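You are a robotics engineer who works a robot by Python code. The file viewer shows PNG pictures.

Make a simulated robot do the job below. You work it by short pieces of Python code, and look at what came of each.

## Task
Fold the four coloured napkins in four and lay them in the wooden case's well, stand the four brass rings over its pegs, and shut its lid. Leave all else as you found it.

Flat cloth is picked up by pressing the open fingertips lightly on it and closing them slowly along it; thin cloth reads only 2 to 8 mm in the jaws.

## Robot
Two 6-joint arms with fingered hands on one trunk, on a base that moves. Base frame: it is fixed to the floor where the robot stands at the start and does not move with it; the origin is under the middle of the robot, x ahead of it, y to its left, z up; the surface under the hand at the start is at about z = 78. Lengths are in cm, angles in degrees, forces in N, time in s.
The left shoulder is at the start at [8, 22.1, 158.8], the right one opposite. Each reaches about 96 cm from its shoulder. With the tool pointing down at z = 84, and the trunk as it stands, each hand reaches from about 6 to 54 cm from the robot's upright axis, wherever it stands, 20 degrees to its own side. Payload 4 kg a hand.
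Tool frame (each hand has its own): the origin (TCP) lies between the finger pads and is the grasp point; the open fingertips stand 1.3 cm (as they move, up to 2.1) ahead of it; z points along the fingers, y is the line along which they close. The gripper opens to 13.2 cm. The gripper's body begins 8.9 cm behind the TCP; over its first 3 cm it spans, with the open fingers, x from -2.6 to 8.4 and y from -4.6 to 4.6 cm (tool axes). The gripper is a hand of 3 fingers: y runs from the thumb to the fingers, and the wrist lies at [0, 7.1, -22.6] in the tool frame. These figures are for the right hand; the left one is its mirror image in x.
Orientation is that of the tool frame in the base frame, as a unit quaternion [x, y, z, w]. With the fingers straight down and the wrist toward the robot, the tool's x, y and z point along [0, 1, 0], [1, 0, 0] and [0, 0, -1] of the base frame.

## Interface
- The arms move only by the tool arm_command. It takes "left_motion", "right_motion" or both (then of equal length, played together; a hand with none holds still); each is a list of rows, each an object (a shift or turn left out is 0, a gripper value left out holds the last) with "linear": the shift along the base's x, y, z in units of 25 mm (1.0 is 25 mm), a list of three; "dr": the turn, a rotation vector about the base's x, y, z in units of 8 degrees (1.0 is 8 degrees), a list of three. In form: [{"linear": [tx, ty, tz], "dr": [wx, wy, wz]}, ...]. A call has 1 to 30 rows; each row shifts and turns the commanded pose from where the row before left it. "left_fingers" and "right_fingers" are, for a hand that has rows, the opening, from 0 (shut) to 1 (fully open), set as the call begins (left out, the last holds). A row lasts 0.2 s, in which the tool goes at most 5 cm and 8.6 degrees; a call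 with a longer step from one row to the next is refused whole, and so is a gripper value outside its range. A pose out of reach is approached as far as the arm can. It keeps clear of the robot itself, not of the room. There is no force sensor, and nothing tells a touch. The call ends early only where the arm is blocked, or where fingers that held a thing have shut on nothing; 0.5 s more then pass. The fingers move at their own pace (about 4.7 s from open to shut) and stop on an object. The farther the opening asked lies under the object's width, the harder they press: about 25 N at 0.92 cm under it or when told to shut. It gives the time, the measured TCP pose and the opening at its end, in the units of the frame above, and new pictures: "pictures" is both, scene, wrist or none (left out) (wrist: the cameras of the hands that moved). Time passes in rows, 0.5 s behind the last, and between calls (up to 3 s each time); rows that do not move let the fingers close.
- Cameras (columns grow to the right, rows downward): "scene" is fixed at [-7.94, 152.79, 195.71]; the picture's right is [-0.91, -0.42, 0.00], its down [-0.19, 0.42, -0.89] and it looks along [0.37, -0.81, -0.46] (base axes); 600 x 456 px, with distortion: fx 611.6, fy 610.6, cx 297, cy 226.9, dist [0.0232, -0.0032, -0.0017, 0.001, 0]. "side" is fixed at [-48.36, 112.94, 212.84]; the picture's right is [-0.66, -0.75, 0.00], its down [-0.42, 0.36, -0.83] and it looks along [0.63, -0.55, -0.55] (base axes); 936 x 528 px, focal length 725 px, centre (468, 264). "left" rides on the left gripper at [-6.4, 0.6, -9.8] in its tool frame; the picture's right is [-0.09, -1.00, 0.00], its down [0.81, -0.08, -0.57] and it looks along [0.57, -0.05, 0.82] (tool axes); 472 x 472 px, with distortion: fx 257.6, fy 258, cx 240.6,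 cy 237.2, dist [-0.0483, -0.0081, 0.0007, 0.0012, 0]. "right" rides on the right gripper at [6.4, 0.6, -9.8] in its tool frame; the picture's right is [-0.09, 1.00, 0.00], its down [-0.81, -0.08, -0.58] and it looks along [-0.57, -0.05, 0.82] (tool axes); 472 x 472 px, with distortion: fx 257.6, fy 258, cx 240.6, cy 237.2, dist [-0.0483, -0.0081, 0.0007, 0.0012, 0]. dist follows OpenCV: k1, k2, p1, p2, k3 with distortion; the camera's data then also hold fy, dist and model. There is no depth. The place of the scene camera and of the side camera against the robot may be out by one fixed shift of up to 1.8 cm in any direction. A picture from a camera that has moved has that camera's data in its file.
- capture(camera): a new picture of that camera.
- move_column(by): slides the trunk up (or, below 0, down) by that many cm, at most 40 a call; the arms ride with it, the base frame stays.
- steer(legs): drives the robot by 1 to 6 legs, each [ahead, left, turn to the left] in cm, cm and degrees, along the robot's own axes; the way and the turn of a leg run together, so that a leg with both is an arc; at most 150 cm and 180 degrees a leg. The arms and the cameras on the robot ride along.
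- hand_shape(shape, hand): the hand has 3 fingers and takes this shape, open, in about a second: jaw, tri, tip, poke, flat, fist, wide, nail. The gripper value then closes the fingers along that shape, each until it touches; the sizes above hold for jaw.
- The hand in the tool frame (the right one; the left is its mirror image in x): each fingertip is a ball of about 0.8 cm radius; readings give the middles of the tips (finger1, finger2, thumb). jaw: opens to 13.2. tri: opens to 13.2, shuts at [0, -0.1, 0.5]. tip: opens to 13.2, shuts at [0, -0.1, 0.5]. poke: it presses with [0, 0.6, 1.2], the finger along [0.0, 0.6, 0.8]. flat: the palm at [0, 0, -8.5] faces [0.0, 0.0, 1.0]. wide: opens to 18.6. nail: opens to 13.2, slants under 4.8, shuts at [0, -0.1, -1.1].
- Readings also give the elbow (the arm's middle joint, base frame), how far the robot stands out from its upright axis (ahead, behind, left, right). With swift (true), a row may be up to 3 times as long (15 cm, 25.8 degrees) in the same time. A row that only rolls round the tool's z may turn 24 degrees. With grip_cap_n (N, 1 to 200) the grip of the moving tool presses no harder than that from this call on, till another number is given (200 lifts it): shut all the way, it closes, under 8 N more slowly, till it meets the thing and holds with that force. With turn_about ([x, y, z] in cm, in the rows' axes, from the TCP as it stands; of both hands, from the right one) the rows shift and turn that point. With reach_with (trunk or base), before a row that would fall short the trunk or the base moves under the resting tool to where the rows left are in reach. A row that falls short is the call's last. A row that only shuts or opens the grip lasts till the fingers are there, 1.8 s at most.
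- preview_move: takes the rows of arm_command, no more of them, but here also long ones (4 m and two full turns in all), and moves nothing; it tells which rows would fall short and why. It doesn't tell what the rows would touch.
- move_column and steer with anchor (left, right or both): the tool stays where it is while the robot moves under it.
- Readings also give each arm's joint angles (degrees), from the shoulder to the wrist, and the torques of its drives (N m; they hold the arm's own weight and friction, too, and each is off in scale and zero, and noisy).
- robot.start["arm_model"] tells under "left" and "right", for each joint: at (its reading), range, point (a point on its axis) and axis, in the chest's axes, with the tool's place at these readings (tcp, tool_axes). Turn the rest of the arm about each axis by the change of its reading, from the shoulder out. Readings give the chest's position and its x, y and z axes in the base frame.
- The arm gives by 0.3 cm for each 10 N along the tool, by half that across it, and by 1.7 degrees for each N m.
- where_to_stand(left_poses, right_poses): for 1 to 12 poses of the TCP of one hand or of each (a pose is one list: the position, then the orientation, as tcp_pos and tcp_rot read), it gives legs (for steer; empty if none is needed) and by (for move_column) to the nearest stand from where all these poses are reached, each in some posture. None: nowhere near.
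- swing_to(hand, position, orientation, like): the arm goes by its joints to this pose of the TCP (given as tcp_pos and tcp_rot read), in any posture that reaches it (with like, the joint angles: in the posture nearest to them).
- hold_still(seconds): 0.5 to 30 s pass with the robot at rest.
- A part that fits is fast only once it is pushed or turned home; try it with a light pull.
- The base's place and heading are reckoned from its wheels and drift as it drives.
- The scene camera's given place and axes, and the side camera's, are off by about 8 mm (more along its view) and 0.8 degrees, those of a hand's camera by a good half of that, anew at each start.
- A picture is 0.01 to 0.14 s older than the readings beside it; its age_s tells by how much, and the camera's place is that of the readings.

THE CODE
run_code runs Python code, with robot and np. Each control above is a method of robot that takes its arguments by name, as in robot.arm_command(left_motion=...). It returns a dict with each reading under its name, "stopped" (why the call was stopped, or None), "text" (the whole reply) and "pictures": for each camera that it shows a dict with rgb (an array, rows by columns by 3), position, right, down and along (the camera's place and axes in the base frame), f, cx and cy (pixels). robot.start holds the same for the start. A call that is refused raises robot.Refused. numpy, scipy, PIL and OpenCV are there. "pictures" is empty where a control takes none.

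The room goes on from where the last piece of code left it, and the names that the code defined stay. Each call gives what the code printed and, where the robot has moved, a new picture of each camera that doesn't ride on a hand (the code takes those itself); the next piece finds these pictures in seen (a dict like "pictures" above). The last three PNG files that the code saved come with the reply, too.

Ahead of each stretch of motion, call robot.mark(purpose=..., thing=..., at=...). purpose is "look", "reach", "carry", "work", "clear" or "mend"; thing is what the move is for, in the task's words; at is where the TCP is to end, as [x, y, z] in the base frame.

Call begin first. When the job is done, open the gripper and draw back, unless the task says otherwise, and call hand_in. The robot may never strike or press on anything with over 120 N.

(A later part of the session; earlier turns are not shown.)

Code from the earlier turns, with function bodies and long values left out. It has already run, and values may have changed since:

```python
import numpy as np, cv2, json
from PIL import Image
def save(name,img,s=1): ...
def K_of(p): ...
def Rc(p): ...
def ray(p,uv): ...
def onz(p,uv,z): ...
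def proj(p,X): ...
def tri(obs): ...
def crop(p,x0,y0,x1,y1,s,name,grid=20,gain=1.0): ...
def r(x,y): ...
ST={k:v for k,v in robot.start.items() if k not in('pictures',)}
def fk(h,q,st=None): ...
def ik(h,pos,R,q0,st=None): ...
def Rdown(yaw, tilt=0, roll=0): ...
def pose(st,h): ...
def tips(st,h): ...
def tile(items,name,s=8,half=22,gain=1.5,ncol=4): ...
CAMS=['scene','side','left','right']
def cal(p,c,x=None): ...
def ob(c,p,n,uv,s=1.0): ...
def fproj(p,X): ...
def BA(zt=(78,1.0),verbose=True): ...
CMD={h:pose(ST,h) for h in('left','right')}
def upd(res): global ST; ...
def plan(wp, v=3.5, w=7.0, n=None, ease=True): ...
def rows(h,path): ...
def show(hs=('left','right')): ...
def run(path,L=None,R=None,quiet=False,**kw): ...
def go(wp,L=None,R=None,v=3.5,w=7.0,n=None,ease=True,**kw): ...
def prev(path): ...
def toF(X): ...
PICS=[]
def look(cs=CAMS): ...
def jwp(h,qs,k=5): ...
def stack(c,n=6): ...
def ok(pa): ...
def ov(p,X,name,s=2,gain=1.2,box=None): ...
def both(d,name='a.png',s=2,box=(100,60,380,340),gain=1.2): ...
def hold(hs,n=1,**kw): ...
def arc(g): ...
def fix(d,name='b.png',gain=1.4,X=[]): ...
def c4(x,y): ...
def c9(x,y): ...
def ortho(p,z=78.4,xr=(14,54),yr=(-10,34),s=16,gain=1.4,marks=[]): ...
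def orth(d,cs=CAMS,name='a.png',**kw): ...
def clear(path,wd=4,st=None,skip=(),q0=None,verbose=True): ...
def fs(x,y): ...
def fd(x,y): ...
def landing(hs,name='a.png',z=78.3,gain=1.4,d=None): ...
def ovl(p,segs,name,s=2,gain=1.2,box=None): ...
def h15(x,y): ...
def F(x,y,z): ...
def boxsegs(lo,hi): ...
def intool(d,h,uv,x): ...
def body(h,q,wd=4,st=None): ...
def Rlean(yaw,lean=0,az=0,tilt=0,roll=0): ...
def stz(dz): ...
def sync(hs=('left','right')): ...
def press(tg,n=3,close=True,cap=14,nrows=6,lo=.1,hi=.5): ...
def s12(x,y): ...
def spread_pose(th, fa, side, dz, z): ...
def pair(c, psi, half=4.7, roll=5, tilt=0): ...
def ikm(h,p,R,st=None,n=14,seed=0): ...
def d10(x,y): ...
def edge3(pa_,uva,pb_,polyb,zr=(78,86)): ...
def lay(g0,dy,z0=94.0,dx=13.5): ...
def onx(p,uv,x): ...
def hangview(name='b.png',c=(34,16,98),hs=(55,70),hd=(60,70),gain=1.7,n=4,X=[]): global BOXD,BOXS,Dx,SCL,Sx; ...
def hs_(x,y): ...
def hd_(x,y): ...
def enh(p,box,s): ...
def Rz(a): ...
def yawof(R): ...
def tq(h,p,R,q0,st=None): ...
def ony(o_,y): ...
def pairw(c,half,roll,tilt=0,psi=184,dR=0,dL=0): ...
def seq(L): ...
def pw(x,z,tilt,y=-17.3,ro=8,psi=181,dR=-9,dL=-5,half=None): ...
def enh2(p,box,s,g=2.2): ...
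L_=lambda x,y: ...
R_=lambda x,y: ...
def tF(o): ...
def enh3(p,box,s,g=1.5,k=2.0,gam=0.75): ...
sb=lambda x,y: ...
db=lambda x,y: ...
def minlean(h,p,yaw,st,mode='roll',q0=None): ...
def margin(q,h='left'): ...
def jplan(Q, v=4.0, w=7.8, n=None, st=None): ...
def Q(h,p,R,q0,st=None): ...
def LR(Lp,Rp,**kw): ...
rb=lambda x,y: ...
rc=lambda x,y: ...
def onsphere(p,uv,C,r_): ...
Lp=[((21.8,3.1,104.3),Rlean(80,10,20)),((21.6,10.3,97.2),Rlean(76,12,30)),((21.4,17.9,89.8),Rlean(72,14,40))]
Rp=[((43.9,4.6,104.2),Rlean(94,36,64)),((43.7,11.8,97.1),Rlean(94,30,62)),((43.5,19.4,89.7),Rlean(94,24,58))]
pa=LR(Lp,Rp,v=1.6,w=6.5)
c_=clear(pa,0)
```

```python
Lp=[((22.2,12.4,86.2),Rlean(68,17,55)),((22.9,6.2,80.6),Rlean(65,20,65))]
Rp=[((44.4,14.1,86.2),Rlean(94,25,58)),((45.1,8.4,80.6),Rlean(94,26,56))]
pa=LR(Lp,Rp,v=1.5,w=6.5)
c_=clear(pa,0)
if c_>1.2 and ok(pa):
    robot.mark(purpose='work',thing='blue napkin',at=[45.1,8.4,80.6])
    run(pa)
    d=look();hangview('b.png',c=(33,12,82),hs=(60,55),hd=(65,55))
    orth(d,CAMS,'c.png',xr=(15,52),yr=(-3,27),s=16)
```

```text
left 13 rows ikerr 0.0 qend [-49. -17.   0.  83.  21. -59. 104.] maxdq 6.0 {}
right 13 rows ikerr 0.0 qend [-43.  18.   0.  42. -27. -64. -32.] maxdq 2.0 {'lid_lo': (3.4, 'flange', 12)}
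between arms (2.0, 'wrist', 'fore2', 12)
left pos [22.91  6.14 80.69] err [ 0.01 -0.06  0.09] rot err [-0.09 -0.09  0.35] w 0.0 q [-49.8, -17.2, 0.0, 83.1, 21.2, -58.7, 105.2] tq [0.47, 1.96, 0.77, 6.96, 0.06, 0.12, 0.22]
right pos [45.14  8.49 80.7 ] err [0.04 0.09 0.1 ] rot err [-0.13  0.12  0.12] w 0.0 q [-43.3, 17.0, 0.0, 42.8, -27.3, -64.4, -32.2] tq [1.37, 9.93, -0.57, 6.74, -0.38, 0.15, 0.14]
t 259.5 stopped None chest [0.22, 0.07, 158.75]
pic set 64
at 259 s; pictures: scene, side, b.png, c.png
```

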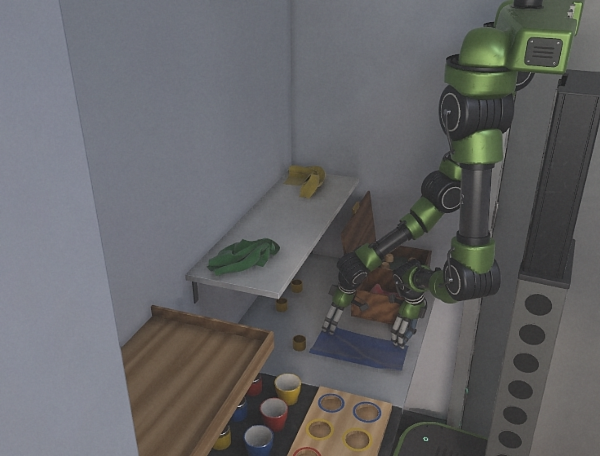

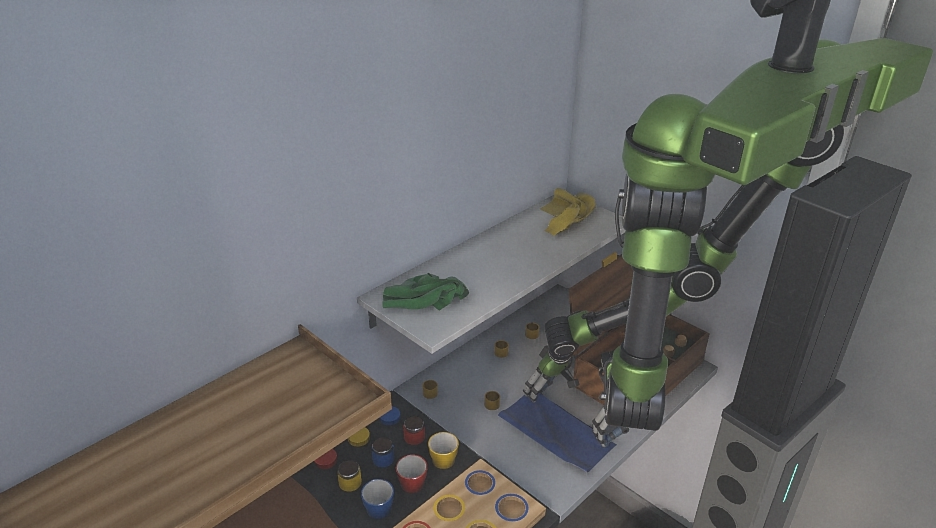

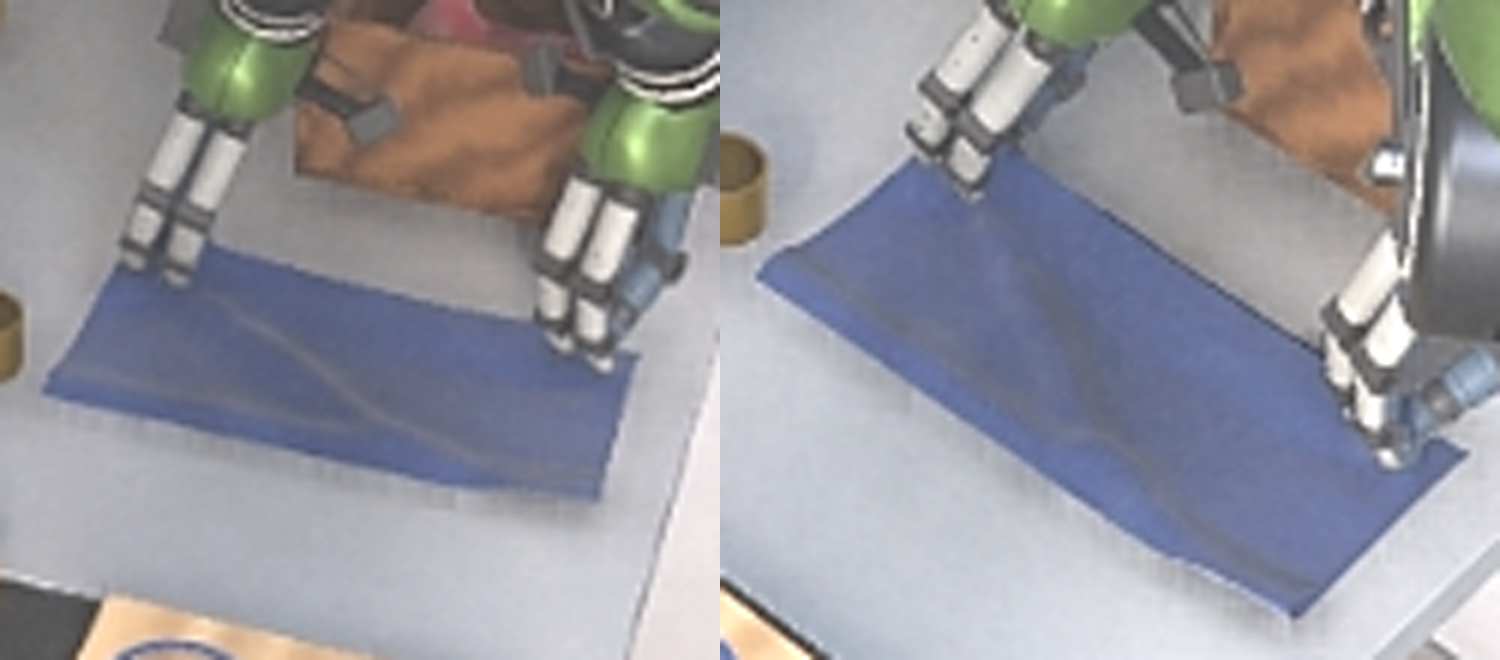

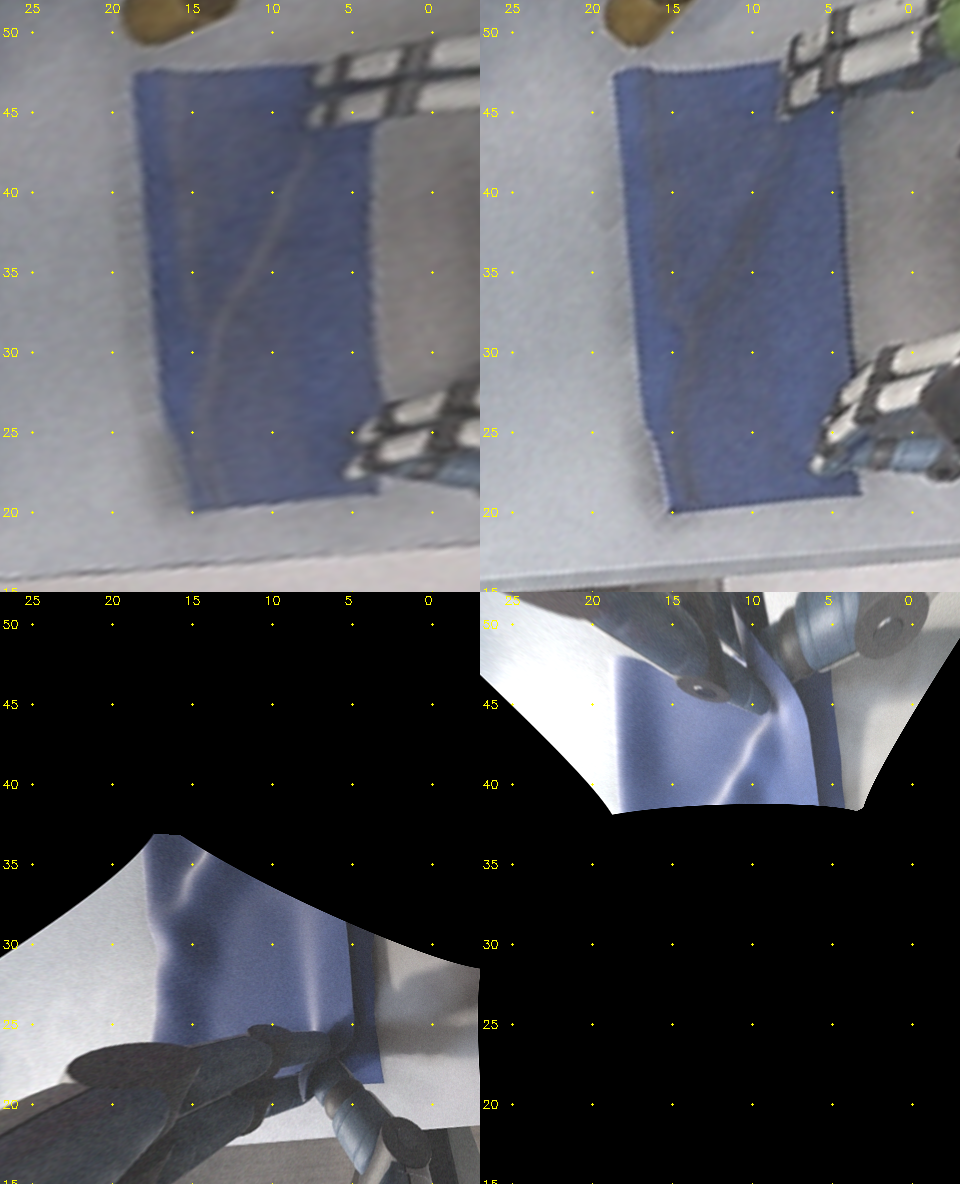

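```python
PP=pairw((33.5,10.9,87.5),4.3,6,0,185.5)
pL,RL=CMD['left'];pR_,RR=CMD['right']
pa0=LR([(pL+[.05,-.6,-.2],RL)],[(pR_+[.05,-.6,-.2],RR)],n=1)
for h in pa0: pa0[h]=pa0[h]*4
sv=dict(CMD)
for h in pa0: CMD[h]=pa0[h][-1]
pL,RL=CMD['left'];pR_,RR=CMD['right']
Lp=[(pL+[-.5,-1.8,0.6],Rlean(65,16,60)),(pL+[-.8,-2.4,4.2],Rlean(60,12,40)),((24,12,88),Rlean(10,18,0)),((26,20,89),Rlean(-55,12,-10)),((28,21,89),Rlean(-120,3,-60)),PP['left']]
Rp=[(pR_+[-.1,-2.0,0.6],Rlean(94,22,52)),(pR_+[-.6,-2.8,4.2],Rlean(98,18,42)),((43,4.5,87),Rlean(115,14,45)),((40,3.5,88),Rlean(140,10,60)),((37,4,88),Rlean(168,7,80)),PP['right']]
pa=LR(Lp,Rp,v=2.6,w=8.3)
c_=clear(pa,3.6);CMD.update(sv);print(c_,len(pa['left']))
```

```text
left 36 rows ikerr 0.0 qend [ -16.  -26.    0.   99.  -16.  -35. -146.] maxdq 10.0 {'wallL': (3.0, 'cam', 1), 'wallN': (3.4, 'flange', 0)}
right 36 rows ikerr 0.0 qend [ -53.   -6.    0.   84.  -34.  -50. -114.] maxdq 9.0 {'lid_lo': (1.7, 'flange', 1), 'wallL': (2.7, 'tb', 1), 'wallF': (2.7, 'tb', 2), 'lid_hi': (2.5, 'flange', 2)}
between arms (1.2, 'wrist', 'fore2', 4)
1.2 36
at 259 s; pictures: none, as the robot has not moved
```

```python
for h in pa0: CMD[h]=pa0[h][-1]
Lp=[(pL+[-.5,-1.8,0.6],Rlean(65,13,52)),(pL+[-.8,-2.2,4.2],Rlean(60,7,15)),((24,13,88),Rlean(10,16,-10)),((26,20,89),Rlean(-55,12,-10)),((28,21,89),Rlean(-120,3,-60)),PP['left']]
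pa=LR(Lp,Rp,v=2.6,w=8.3)
c_=clear(pa,3.6);okk=True;CMD.update(sv)
full={h:pa0[h]+pa[h] for h in pa}
if c_>1.4 and ok(full):
    robot.mark(purpose='clear',thing='blue napkin',at=[float(x) for x in PP['right'][0]])
    run({h:pa0[h][:1] for h in pa0},quiet=True)
    hold(['left','right'],3,L=3.6,R=3.6)
    run({h:pa[h][:8] for h in pa},quiet=True)
    pa2={h:pa[h][8:] for h in pa}
    if not ST['stopped'] and ok(pa2):
        robot.mark(purpose='reach',thing='blue napkin',at=[float(x) for x in PP['right'][0]])
        run(pa2)
    d=look();hangview('b.png',c=(33,12,82),hs=(60,55),hd=(65,55))
    orth(d,CAMS,'c.png',xr=(15,52),yr=(-3,27),s=16)
```

```text
left 36 rows ikerr 0.0 qend [ -16.  -26.    0.   99.  -16.  -35. -146.] maxdq 10.0 {'wallL': (3.3, 'cam', 0), 'wallN': (3.7, 'flange', 0)}
right 36 rows ikerr 0.0 qend [ -53.   -6.    0.   84.  -34.  -50. -114.] maxdq 9.0 {'lid_lo': (1.7, 'flange', 1), 'wallL': (2.7, 'tb', 2), 'wallF': (2.7, 'tb', 1), 'lid_hi': (2.5, 'flange', 3)}
between arms (1.9, 'wrist', 'fore2', 4)
left pos [22.93  5.52 80.49] err [-0.02 -0.08  0.09] rot err [-0.18  0.04  0.37] w 3.82 q [-50.7, -16.4, 0.0, 82.0, 21.2, -58.3, 105.9] tq [0.88, 2.46, 0.66, 7.38, -0.03, 0.14, 0.2]
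right pos [45.16  7.93 80.53] err [0.01 0.13 0.13] rot err [-0.25  0.11  0.11] w 3.64 q [-42.8, 16.4, 0.0, 43.3, -27.5, -64.2, -32.7] tq [0.93, 9.16, -0.48, 7.03, -0.17, -0.01, 0.06]
t 261.6 stopped None chest [0.21, 0.08, 158.75]
left pos [33.05 15.1  87.63] err [-0.04 -0.08  0.13] rot err [-0.09  0.05  0.1 ] w 3.82 q [-16.8, -26.3, 0.0, 99.8, -17.1, -35.3, -144.8] tq [1.14, -0.94, 0.53, 8.35, -0.21, 0.66, 0.17]
right pos [33.91  6.67 87.62] err [-0.    0.05  0.12] rot err [ 0.27 -0.36  0.  ] w 3.64 q [-53.6, -7.0, 0.0, 84.6, -34.0, -49.8, -113.8] tq [0.72, 5.13, -0.45, 8.3, -0.35, 0.18, 0.07]
t 270.0 stopped None chest [0.11, 0.06, 158.75]
pic set 65
at 270 s; pictures: scene, side, b.png, c.png
```

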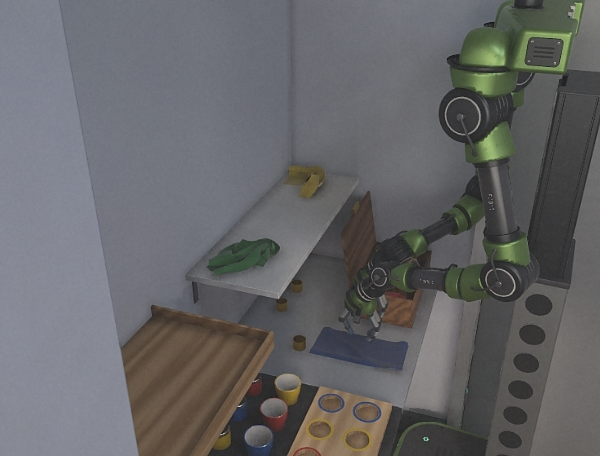

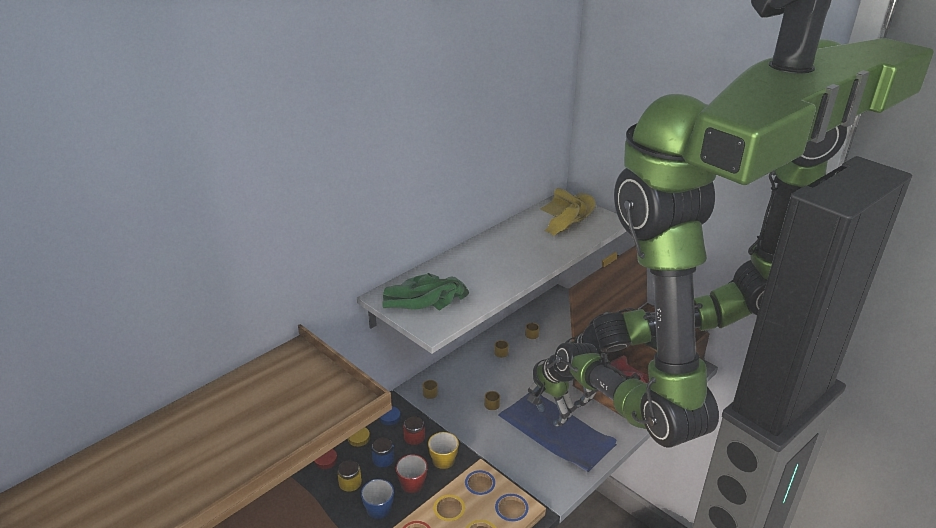

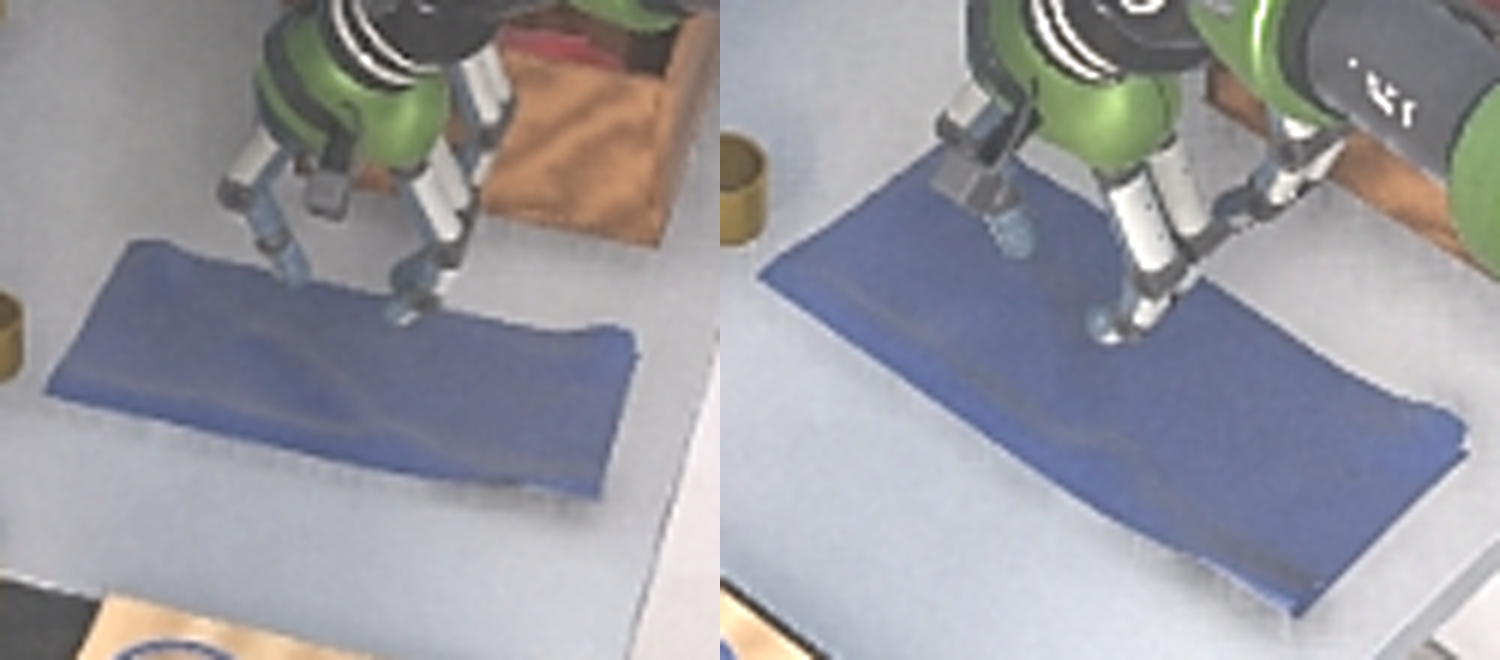

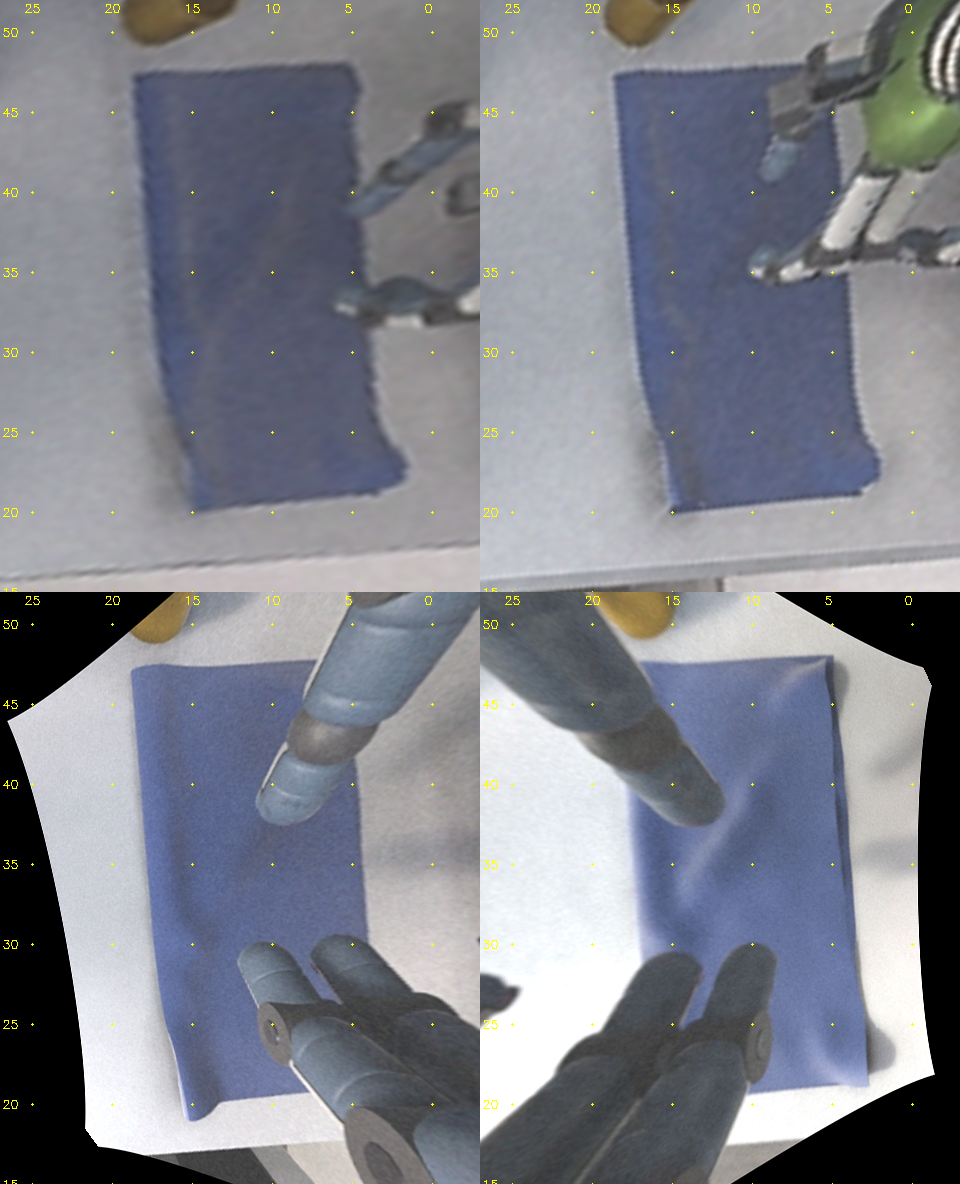

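```python
HF=4.15;RO=5
c0_=np.array([33.55,10.8,0])
robot.mark(purpose='reach',thing='blue napkin',at=[33.8,6.7,79.3])
pa=plan(seq([pairw(c0_+[0,0,80.6],HF,RO,0,184)]),v=2.5)
if clear(pa,3.7)>1 and ok(pa):
    run(pa,quiet=True)
    robot.mark(purpose='work',thing='blue napkin',at=[33.8,5.5,97])
    if press(pairw(c0_+[0,0,79.17],HF,RO,0,184),n=3,hi=.6,lo=.18):
        d=look(['left','right']);both(d,'c.png')
        g=[ST[h+'_fingertips'] for h in('left','right')]
        if all(min(x[0][1],x[1][1])-x[2][1]>.95 for x in g):
            pa=plan(seq([pairw(c0_+[0,0,86],HF,RO,0,184),pairw(c0_+[0,-1.5,97],HF,6,-3,184)]),v=2.0)
            if clear(pa,0)>1 and ok(pa):
                run(pa);d=look();hangview('b.png',c=(33,10,90),hs=(50,55),hd=(55,55),gain=1.9)
                Image.fromarray(np.hstack([ov(d['left'],[],None,1.5,1.4),ov(d['right'],[],None,1.5,1.3)])).save('a.png')
```

```text
left 4 rows ikerr 0.0 qend [ -17.  -20.    0.   83.  -24.  -25. -139.] maxdq 6.0 {}
right 4 rows ikerr 0.0 qend [ -54.   -1.    0.   65.  -43.  -42. -101.] maxdq 6.0 {'wallL': (2.2, 'cam', 3)}
between arms (1.6, 'flange', 'flange', 3)
left pos [33.25 14.79 79.51] err [-0.01 -0.15  0.34] rot err [0.13 0.2  0.37] w 3.85 q [-18.1, -19.3, 0.0, 79.9, -26.9, -24.0, -134.7] tq [0.77, -0.35, 0.87, 5.38, -0.18, 0.33, 0.21]
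right pos [33.81  6.77 79.56] err [-0.03  0.11  0.39] rot err [ 0.03 -0.01 -0.11] w 3.67 q [-54.3, 0.2, 0.0, 62.1, -44.4, -40.2, -98.6] tq [1.43, 4.6, -0.73, 5.67, -0.1, 0.02, -0.04]
t 272.9 stopped None chest [-0.02, 0.04, 158.77]
give {'left': 0.3257380767302446, 'right': 0.3787823619731545}
left pos [33.33 14.73 79.59] err [ 0.07 -0.21  0.42] rot err [-0.11 -0.06  0.3 ] w 0.0 q [-18.1, -19.5, 0.0, 80.1, -27.1, -23.7, -134.4] tq [0.87, -1.33, 0.88, 4.34, -0.47, -0.22, -0.02]
right pos [33.91  6.84 79.6 ] err [0.07 0.18 0.43] rot err [ 0.2  -0.33  0.04] w 0.0 q [-54.4, 0.1, 0.0, 62.2, -44.8, -40.2, -98.2] tq [1.16, 3.82, -0.38, 4.47, -0.14, -0.27, -0.13]
t 276.1 stopped None chest [0.03, 0.04, 158.75]
left [[-1.21, 0.49, 0.46], [1.2, 0.45, 0.65], [-0.07, -0.6, 0.4]]
right [[1.24, 0.66, 0.46], [-1.24, 0.5, 0.63], [0.0, -0.7, 0.52]]
pic set 66
left 11 rows ikerr 0.0 qend [ -22.  -30.    0.  117.  -18.  -47. -145.] maxdq 5.0 {}
right 11 rows ikerr 0.0 qend [ -54.  -12.    0.  104.  -32.  -62. -121.] maxdq 5.0 {'wallL': (2.1, 'cam', 0)}
between arms (1.6, 'flange', 'flange', 3)
left pos [33.19 13.29 97.09] err [-0.07 -0.15  0.09] rot err [-0.05  0.39  0.44] w 0.0 q [-22.8, -30.4, 0.0, 117.9, -18.6, -47.9, -143.2] tq [0.85, -1.48, 0.85, 8.7, -0.64, 0.23, 0.01]
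right pos [33.84  5.18 97.17] err [0.   0.02 0.17] rot err [-0.1  -0.13 -0.03] w 0.0 q [-54.1, -12.4, 0.0, 105.2, -32.4, -62.3, -120.5] tq [1.41, 3.27, -0.3, 8.81, -0.55, -0.04, -0.26]
t 278.8 stopped None chest [0.11, 0.06, 158.75]
pic set 67
at 279 s; pictures: scene, side, c.png, b.png, a.png
```

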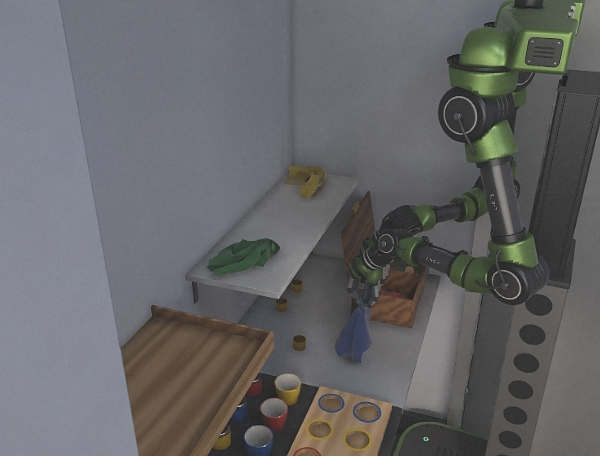

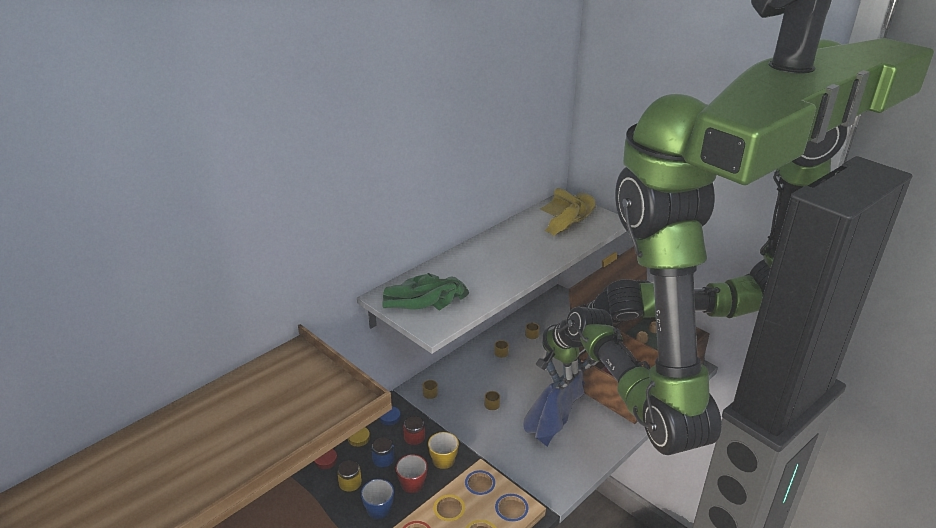

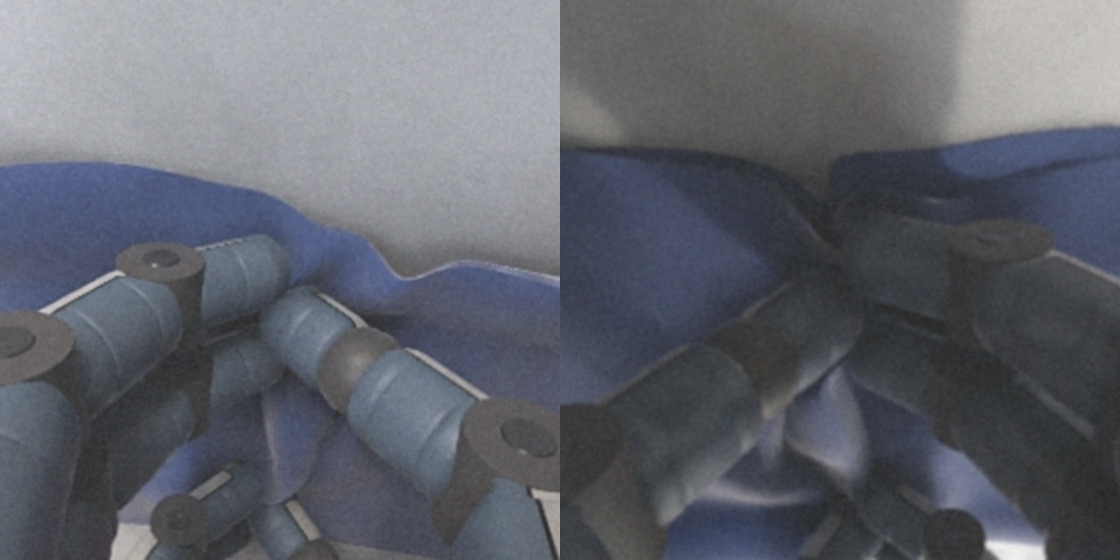

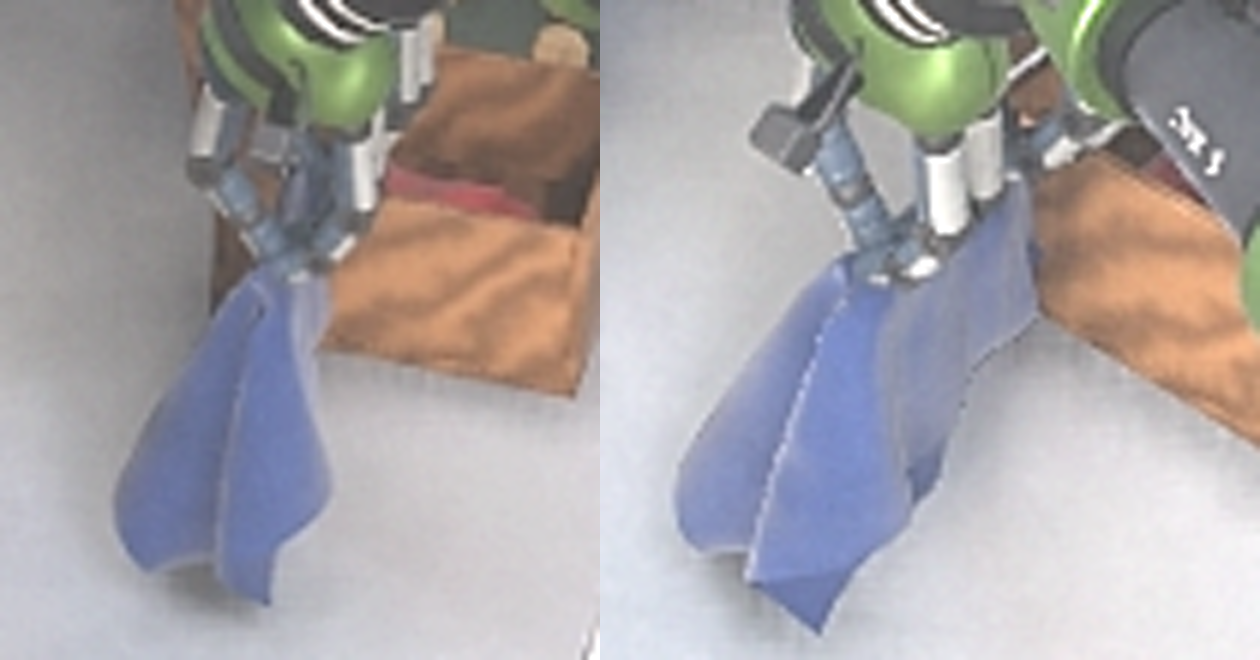

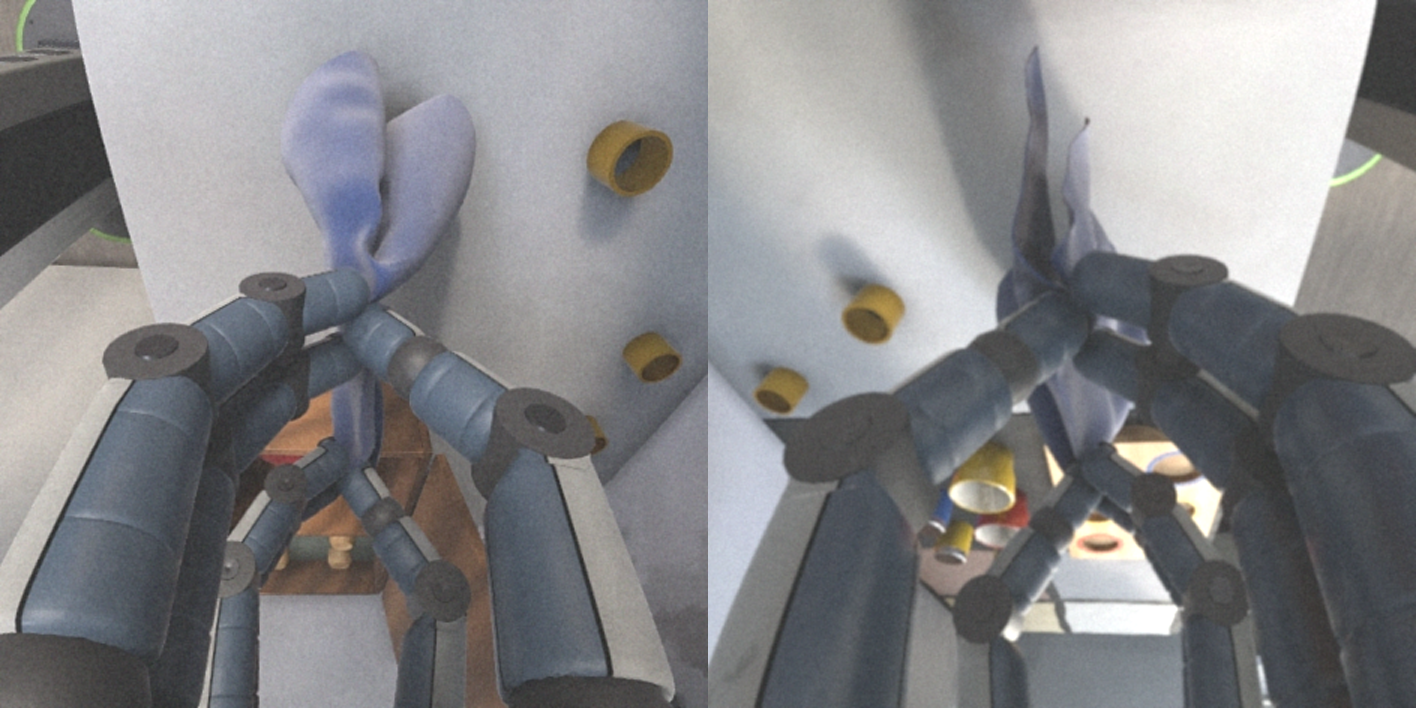

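```python
A=np.hstack([enh3(PICS[66][h],(0,60,472,360),1.55,1.5,gam=.65) for h in('left','right')])
B=np.hstack([enh3(PICS[49][h],(0,60,472,360),1.55,1.5,gam=.65) for h in('left','right')])
Image.fromarray(np.vstack([A,B])).save('a.png')
pl=cal(stack('left',6),'left');pr=cal(stack('right',6),'right')
Image.fromarray(np.hstack([enh3(pl,(170,20,330,330),3.4,1.5,gam=.65),enh3(pr,(170,20,330,330),3.4,1.7,gam=.6)])).save('b.png')
print(ST['left_fingertips'],ST['right_fingertips'])
```

```text
[[-1.21, 0.49, 0.46], [1.2, 0.45, 0.65], [-0.03, -0.45, 0.4]] [[1.24, 0.66, 0.46], [-1.24, 0.5, 0.63], [-0.02, -0.57, 0.51]]
at 279 s; pictures: a.png, b.png
```

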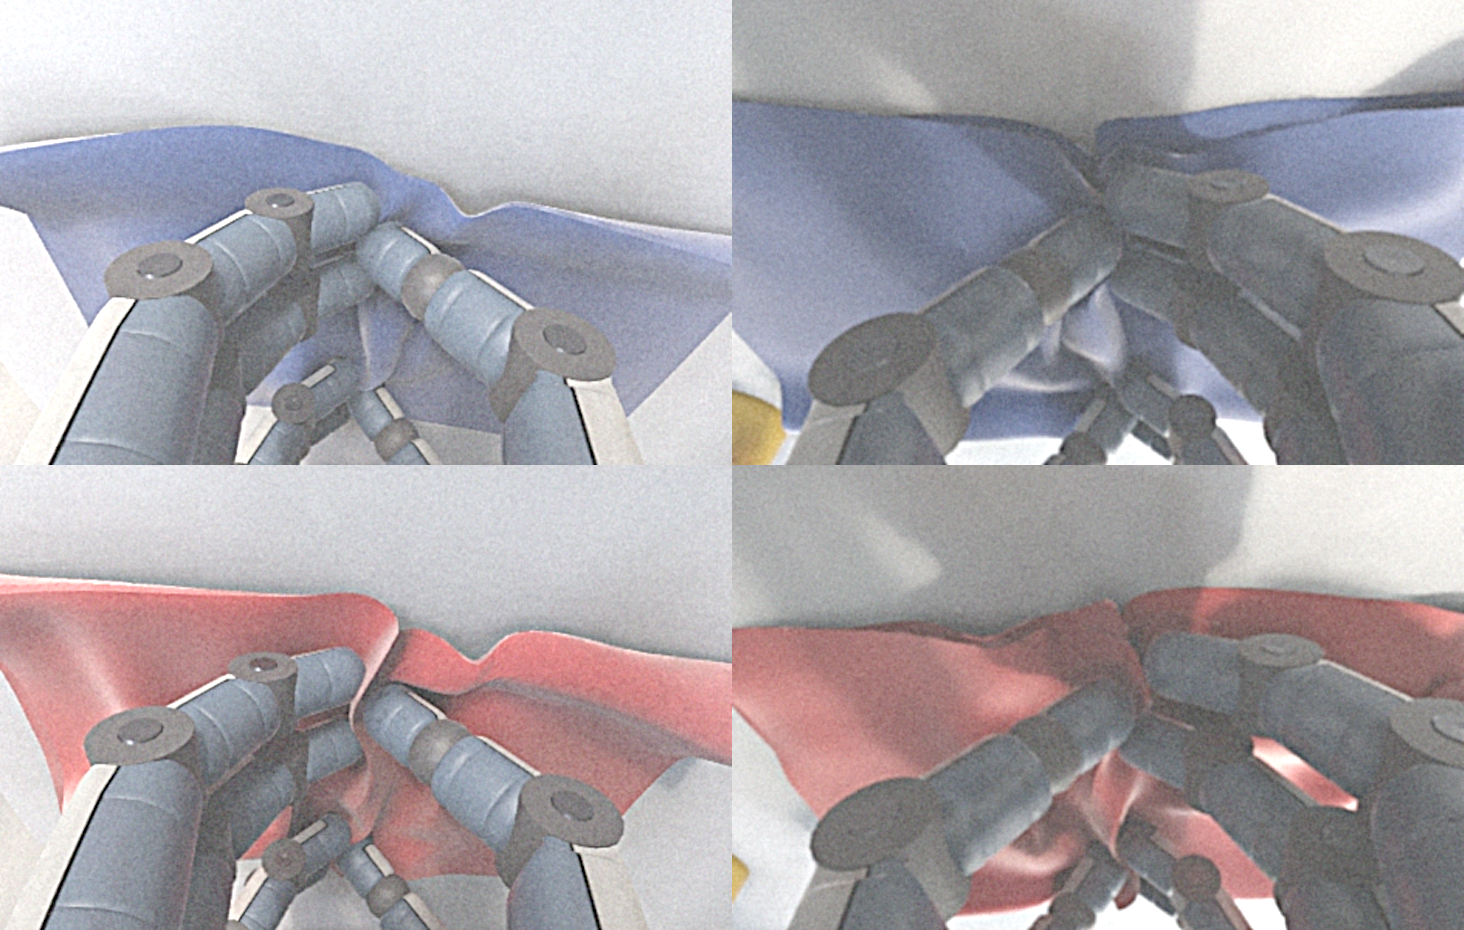

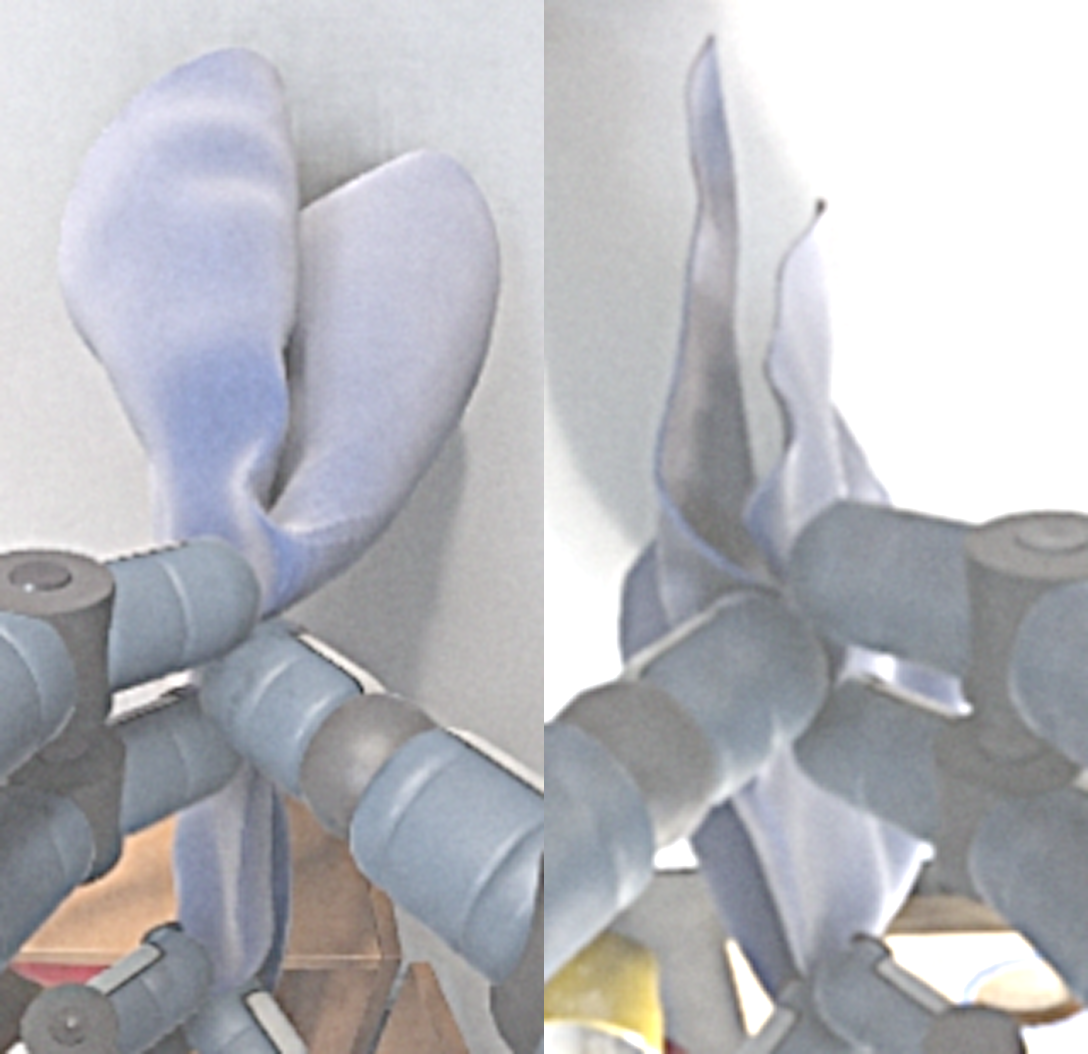

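```python
ims=[ortho(cal(PICS[i][h],h),xr=(15,52),yr=(-1,23),s=15,gain=1.7) for i in (65,66) for h in('left','right')]
ims2=[ortho(cal(PICS[i][h],h),xr=(15,52),yr=(-1,23),s=15,gain=1.7) for i in (48,49) for h in('left','right')]
Image.fromarray(np.vstack([np.hstack(ims),np.hstack(ims2)])).save('a.png')
```

```text
at 279 s; pictures: a.png
```

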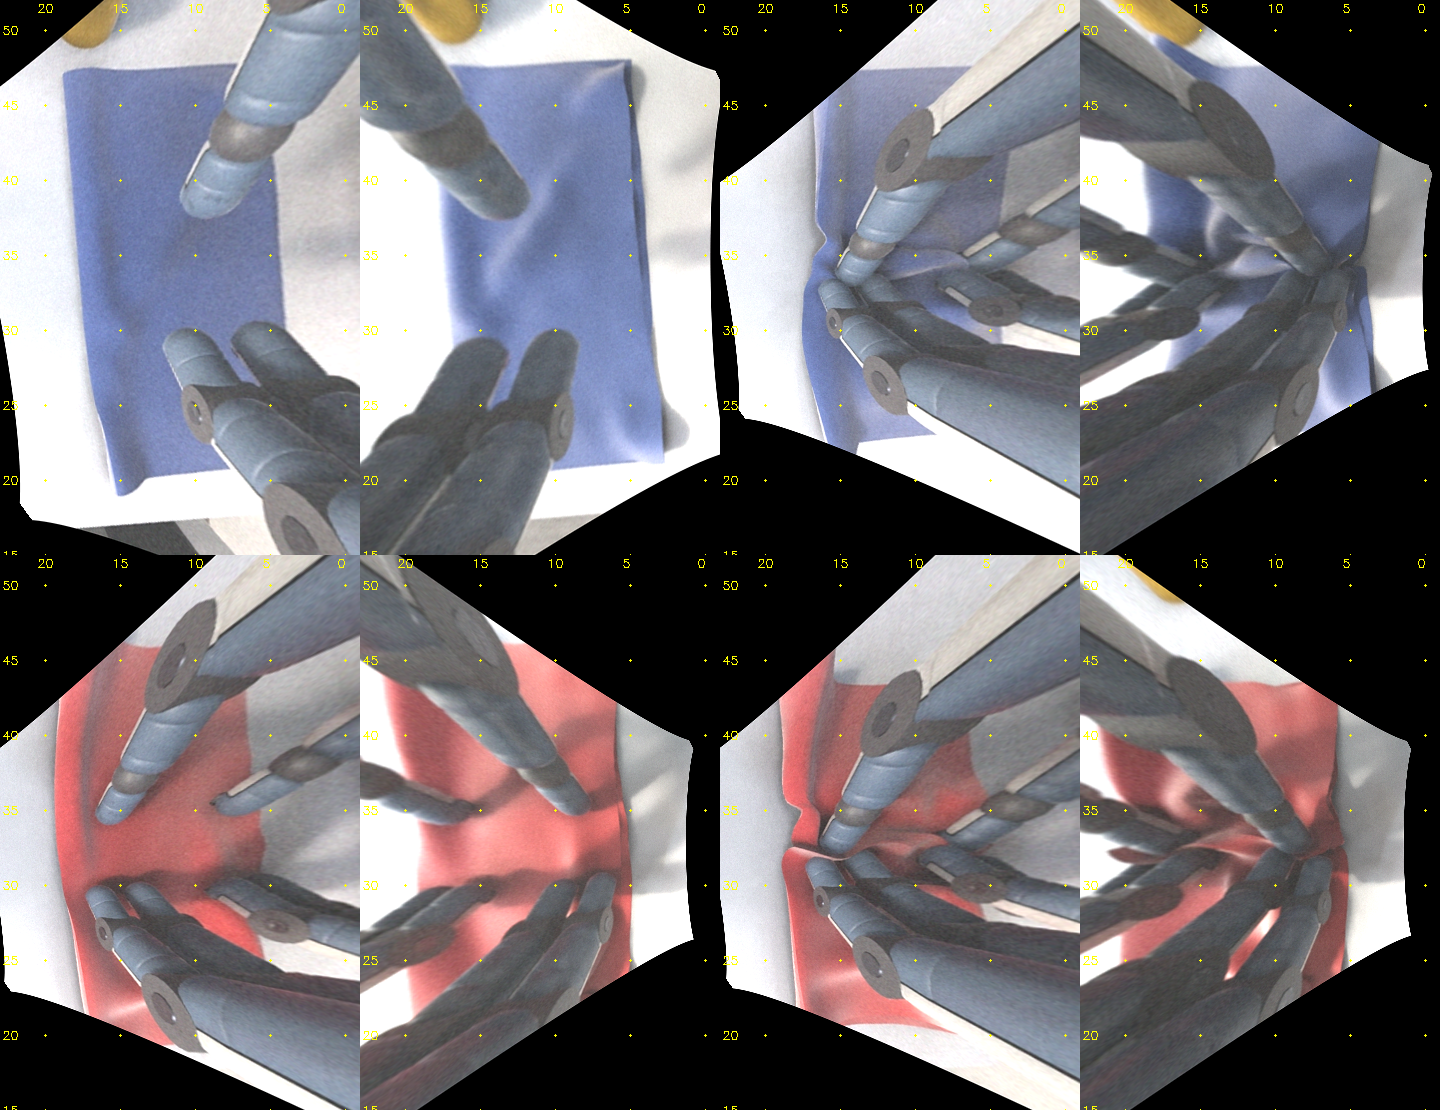

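```python
LB=Rlean(20,70,-70)
Lp=[((32.5,19,100),Rlean(-170,4,-90)),((32,25,102),Rlean(-115,10,-30)),((32,28,101.5),Rlean(-60,32,-30)),((32,28,100.5),Rlean(-15,55,-50)),((32,27,100),LB)]
Rp=[((34,6,102.5),Rlean(178,6,90)),((34.5,7.5,107.5),Rlean(150,8,60)),((35,8.5,109),Rlean(105,22,35)),((35.5,9,109),Rlean(60,40,25)),((36,9,109),Rlean(20,50,20))]
pa=LR(Lp,Rp,v=2.6,w=8)
c_=clear(pa,{'left':3,'right':0});print(c_,len(pa['left']),ok(pa))
```

```text
left 36 rows ikerr 10.36 qend [  49.   33.    0.    2.   19. -115.  -68.] maxdq 72.0 {'tray': (3.3, 'wrist', 33)}
right 36 rows ikerr 1.97 qend [ -59.   -9.    0.  119.   -6. -102.   37.] maxdq 7.0 {}
between arms (2.7, 'flange', 'flange', 0)
left hand would fall short: row 19, 20, 21, 22, 23, 24, 25, 26, 27, 28, 29, 30 (row 19: the arm would meet the robot's body; short by 0.2 cm and 6.0 degrees; no clear posture reaches the last pose from here; it does with the base 0.0 cm ahead and 20.0 to the left; it does with the tool turned by [6.0, -6.0, 13.0] degrees about the base axes; with reach_with the robot looks for a place from which the rows are in reach)
right hand would fall short: row 19, 20, 22, 24 (row 19: joint 5 at its end (1 is at the shoulder); short by 0.2 cm and 3.0 degrees; no clear posture reaches the last pose from here; it does with the base 7.1 cm ahead and 7.1 to the left; it does with the tool turned by [7.0, 10.0, 9.0] degrees about the base axes; with reach_with the robot looks for a place from which the rows are in reach)
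left fingertips at the last pose, as now bent (base frame): [[32.3, 26.7, 101.2], [32.9, 28.3, 99.5], [31.7, 27.5, 99.9]]
right fingertips at the last pose, as now bent (base frame): [[35.5, 10.6, 108.8], [37.0, 8.8, 109.3], [35.7, 8.9, 108.4]]
-10.362276542504135 36 False
at 279 s; pictures: scene, side
```

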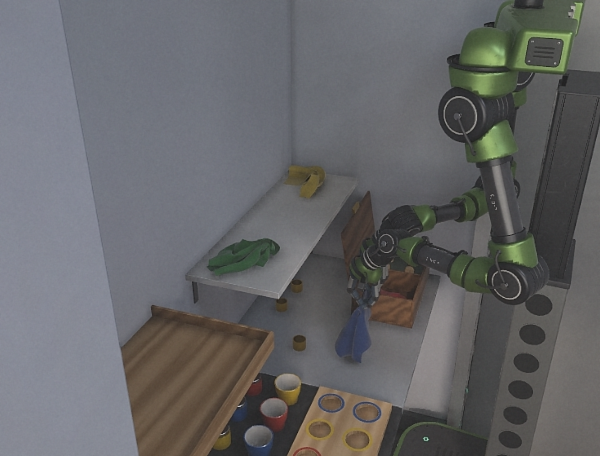

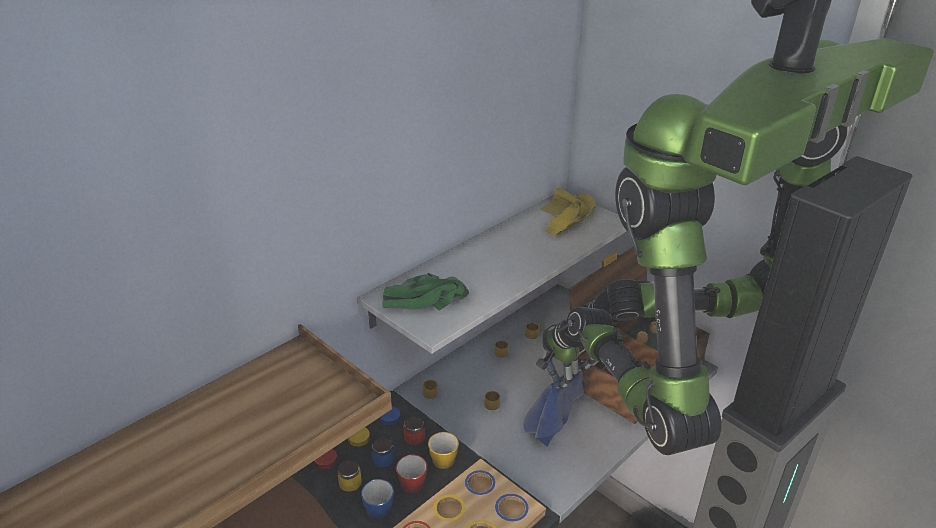

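```python
LB=Rlean(88,52,-2)
Lp=[((32.5,18,99),Rlean(-165,3,-90)),((32,22,99),Rlean(-105,10,-10)),((31,22,99),Rlean(-45,36,0)),((30.5,19,100),Rlean(20,45,0)),((30,14,101),LB)]
Rp=[((35,6,102.5),Rlean(178,6,90)),((37.5,7.5,107.5),Rlean(160,8,60)),((40,9,109),Rlean(138,14,40)),((41.5,9.5,109),Rlean(116,21,30)),((42,10,109),Rlean(98,28,25))]
pa=LR(Lp,Rp,v=2.6,w=8.3)
c_=clear(pa,{'left':3,'right':0});print(c_,len(pa['left']),ok(pa))
q=ST['left_joint angles']
for p,R in Lp: q=Q('left',p,R,q);print(q.round(0))
print(clear({'left':[(np.array([38,10,96.]),LB)],'right':[(np.array(Rp[-1][0],float),Rp[-1][1])]},3,q0={'left':q,'right':[-45,0,0,110,-30,-105,-50]}))
```

```text
left 39 rows ikerr 0.0 qend [ -4. -49.   0. 117.  72. -41.  25.] maxdq 8.0 {}
right 39 rows ikerr 0.0 qend [ -56.    7.    0.  103.  -43. -113.  -49.] maxdq 5.0 {}
between arms (2.3, 'wrist', 'wrist', 11)
2.3 39 True
[ -15.  -31.    0.  122.  -19.  -57. -144.]
[-18. -29.   0. 120. -41. -86. -82.]
[-20. -36.   0. 122. -27. -91. -16.]
[ -3. -42.   0. 125.  13. -76.  16.]
[ -4. -49.   0. 117.  72. -41.  25.]
left 1 rows ikerr 0.0 qend [-19. -33.   0. 103.  68. -28.  36.] maxdq 15.0 {}
right 1 rows ikerr 0.0 qend [ -56.    7.    0.  103.  -43. -113.  -49.] maxdq 13.0 {}
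between arms (3.7, 'cam', 'f1', 0)
3.7
at 279 s; pictures: scene, side
```

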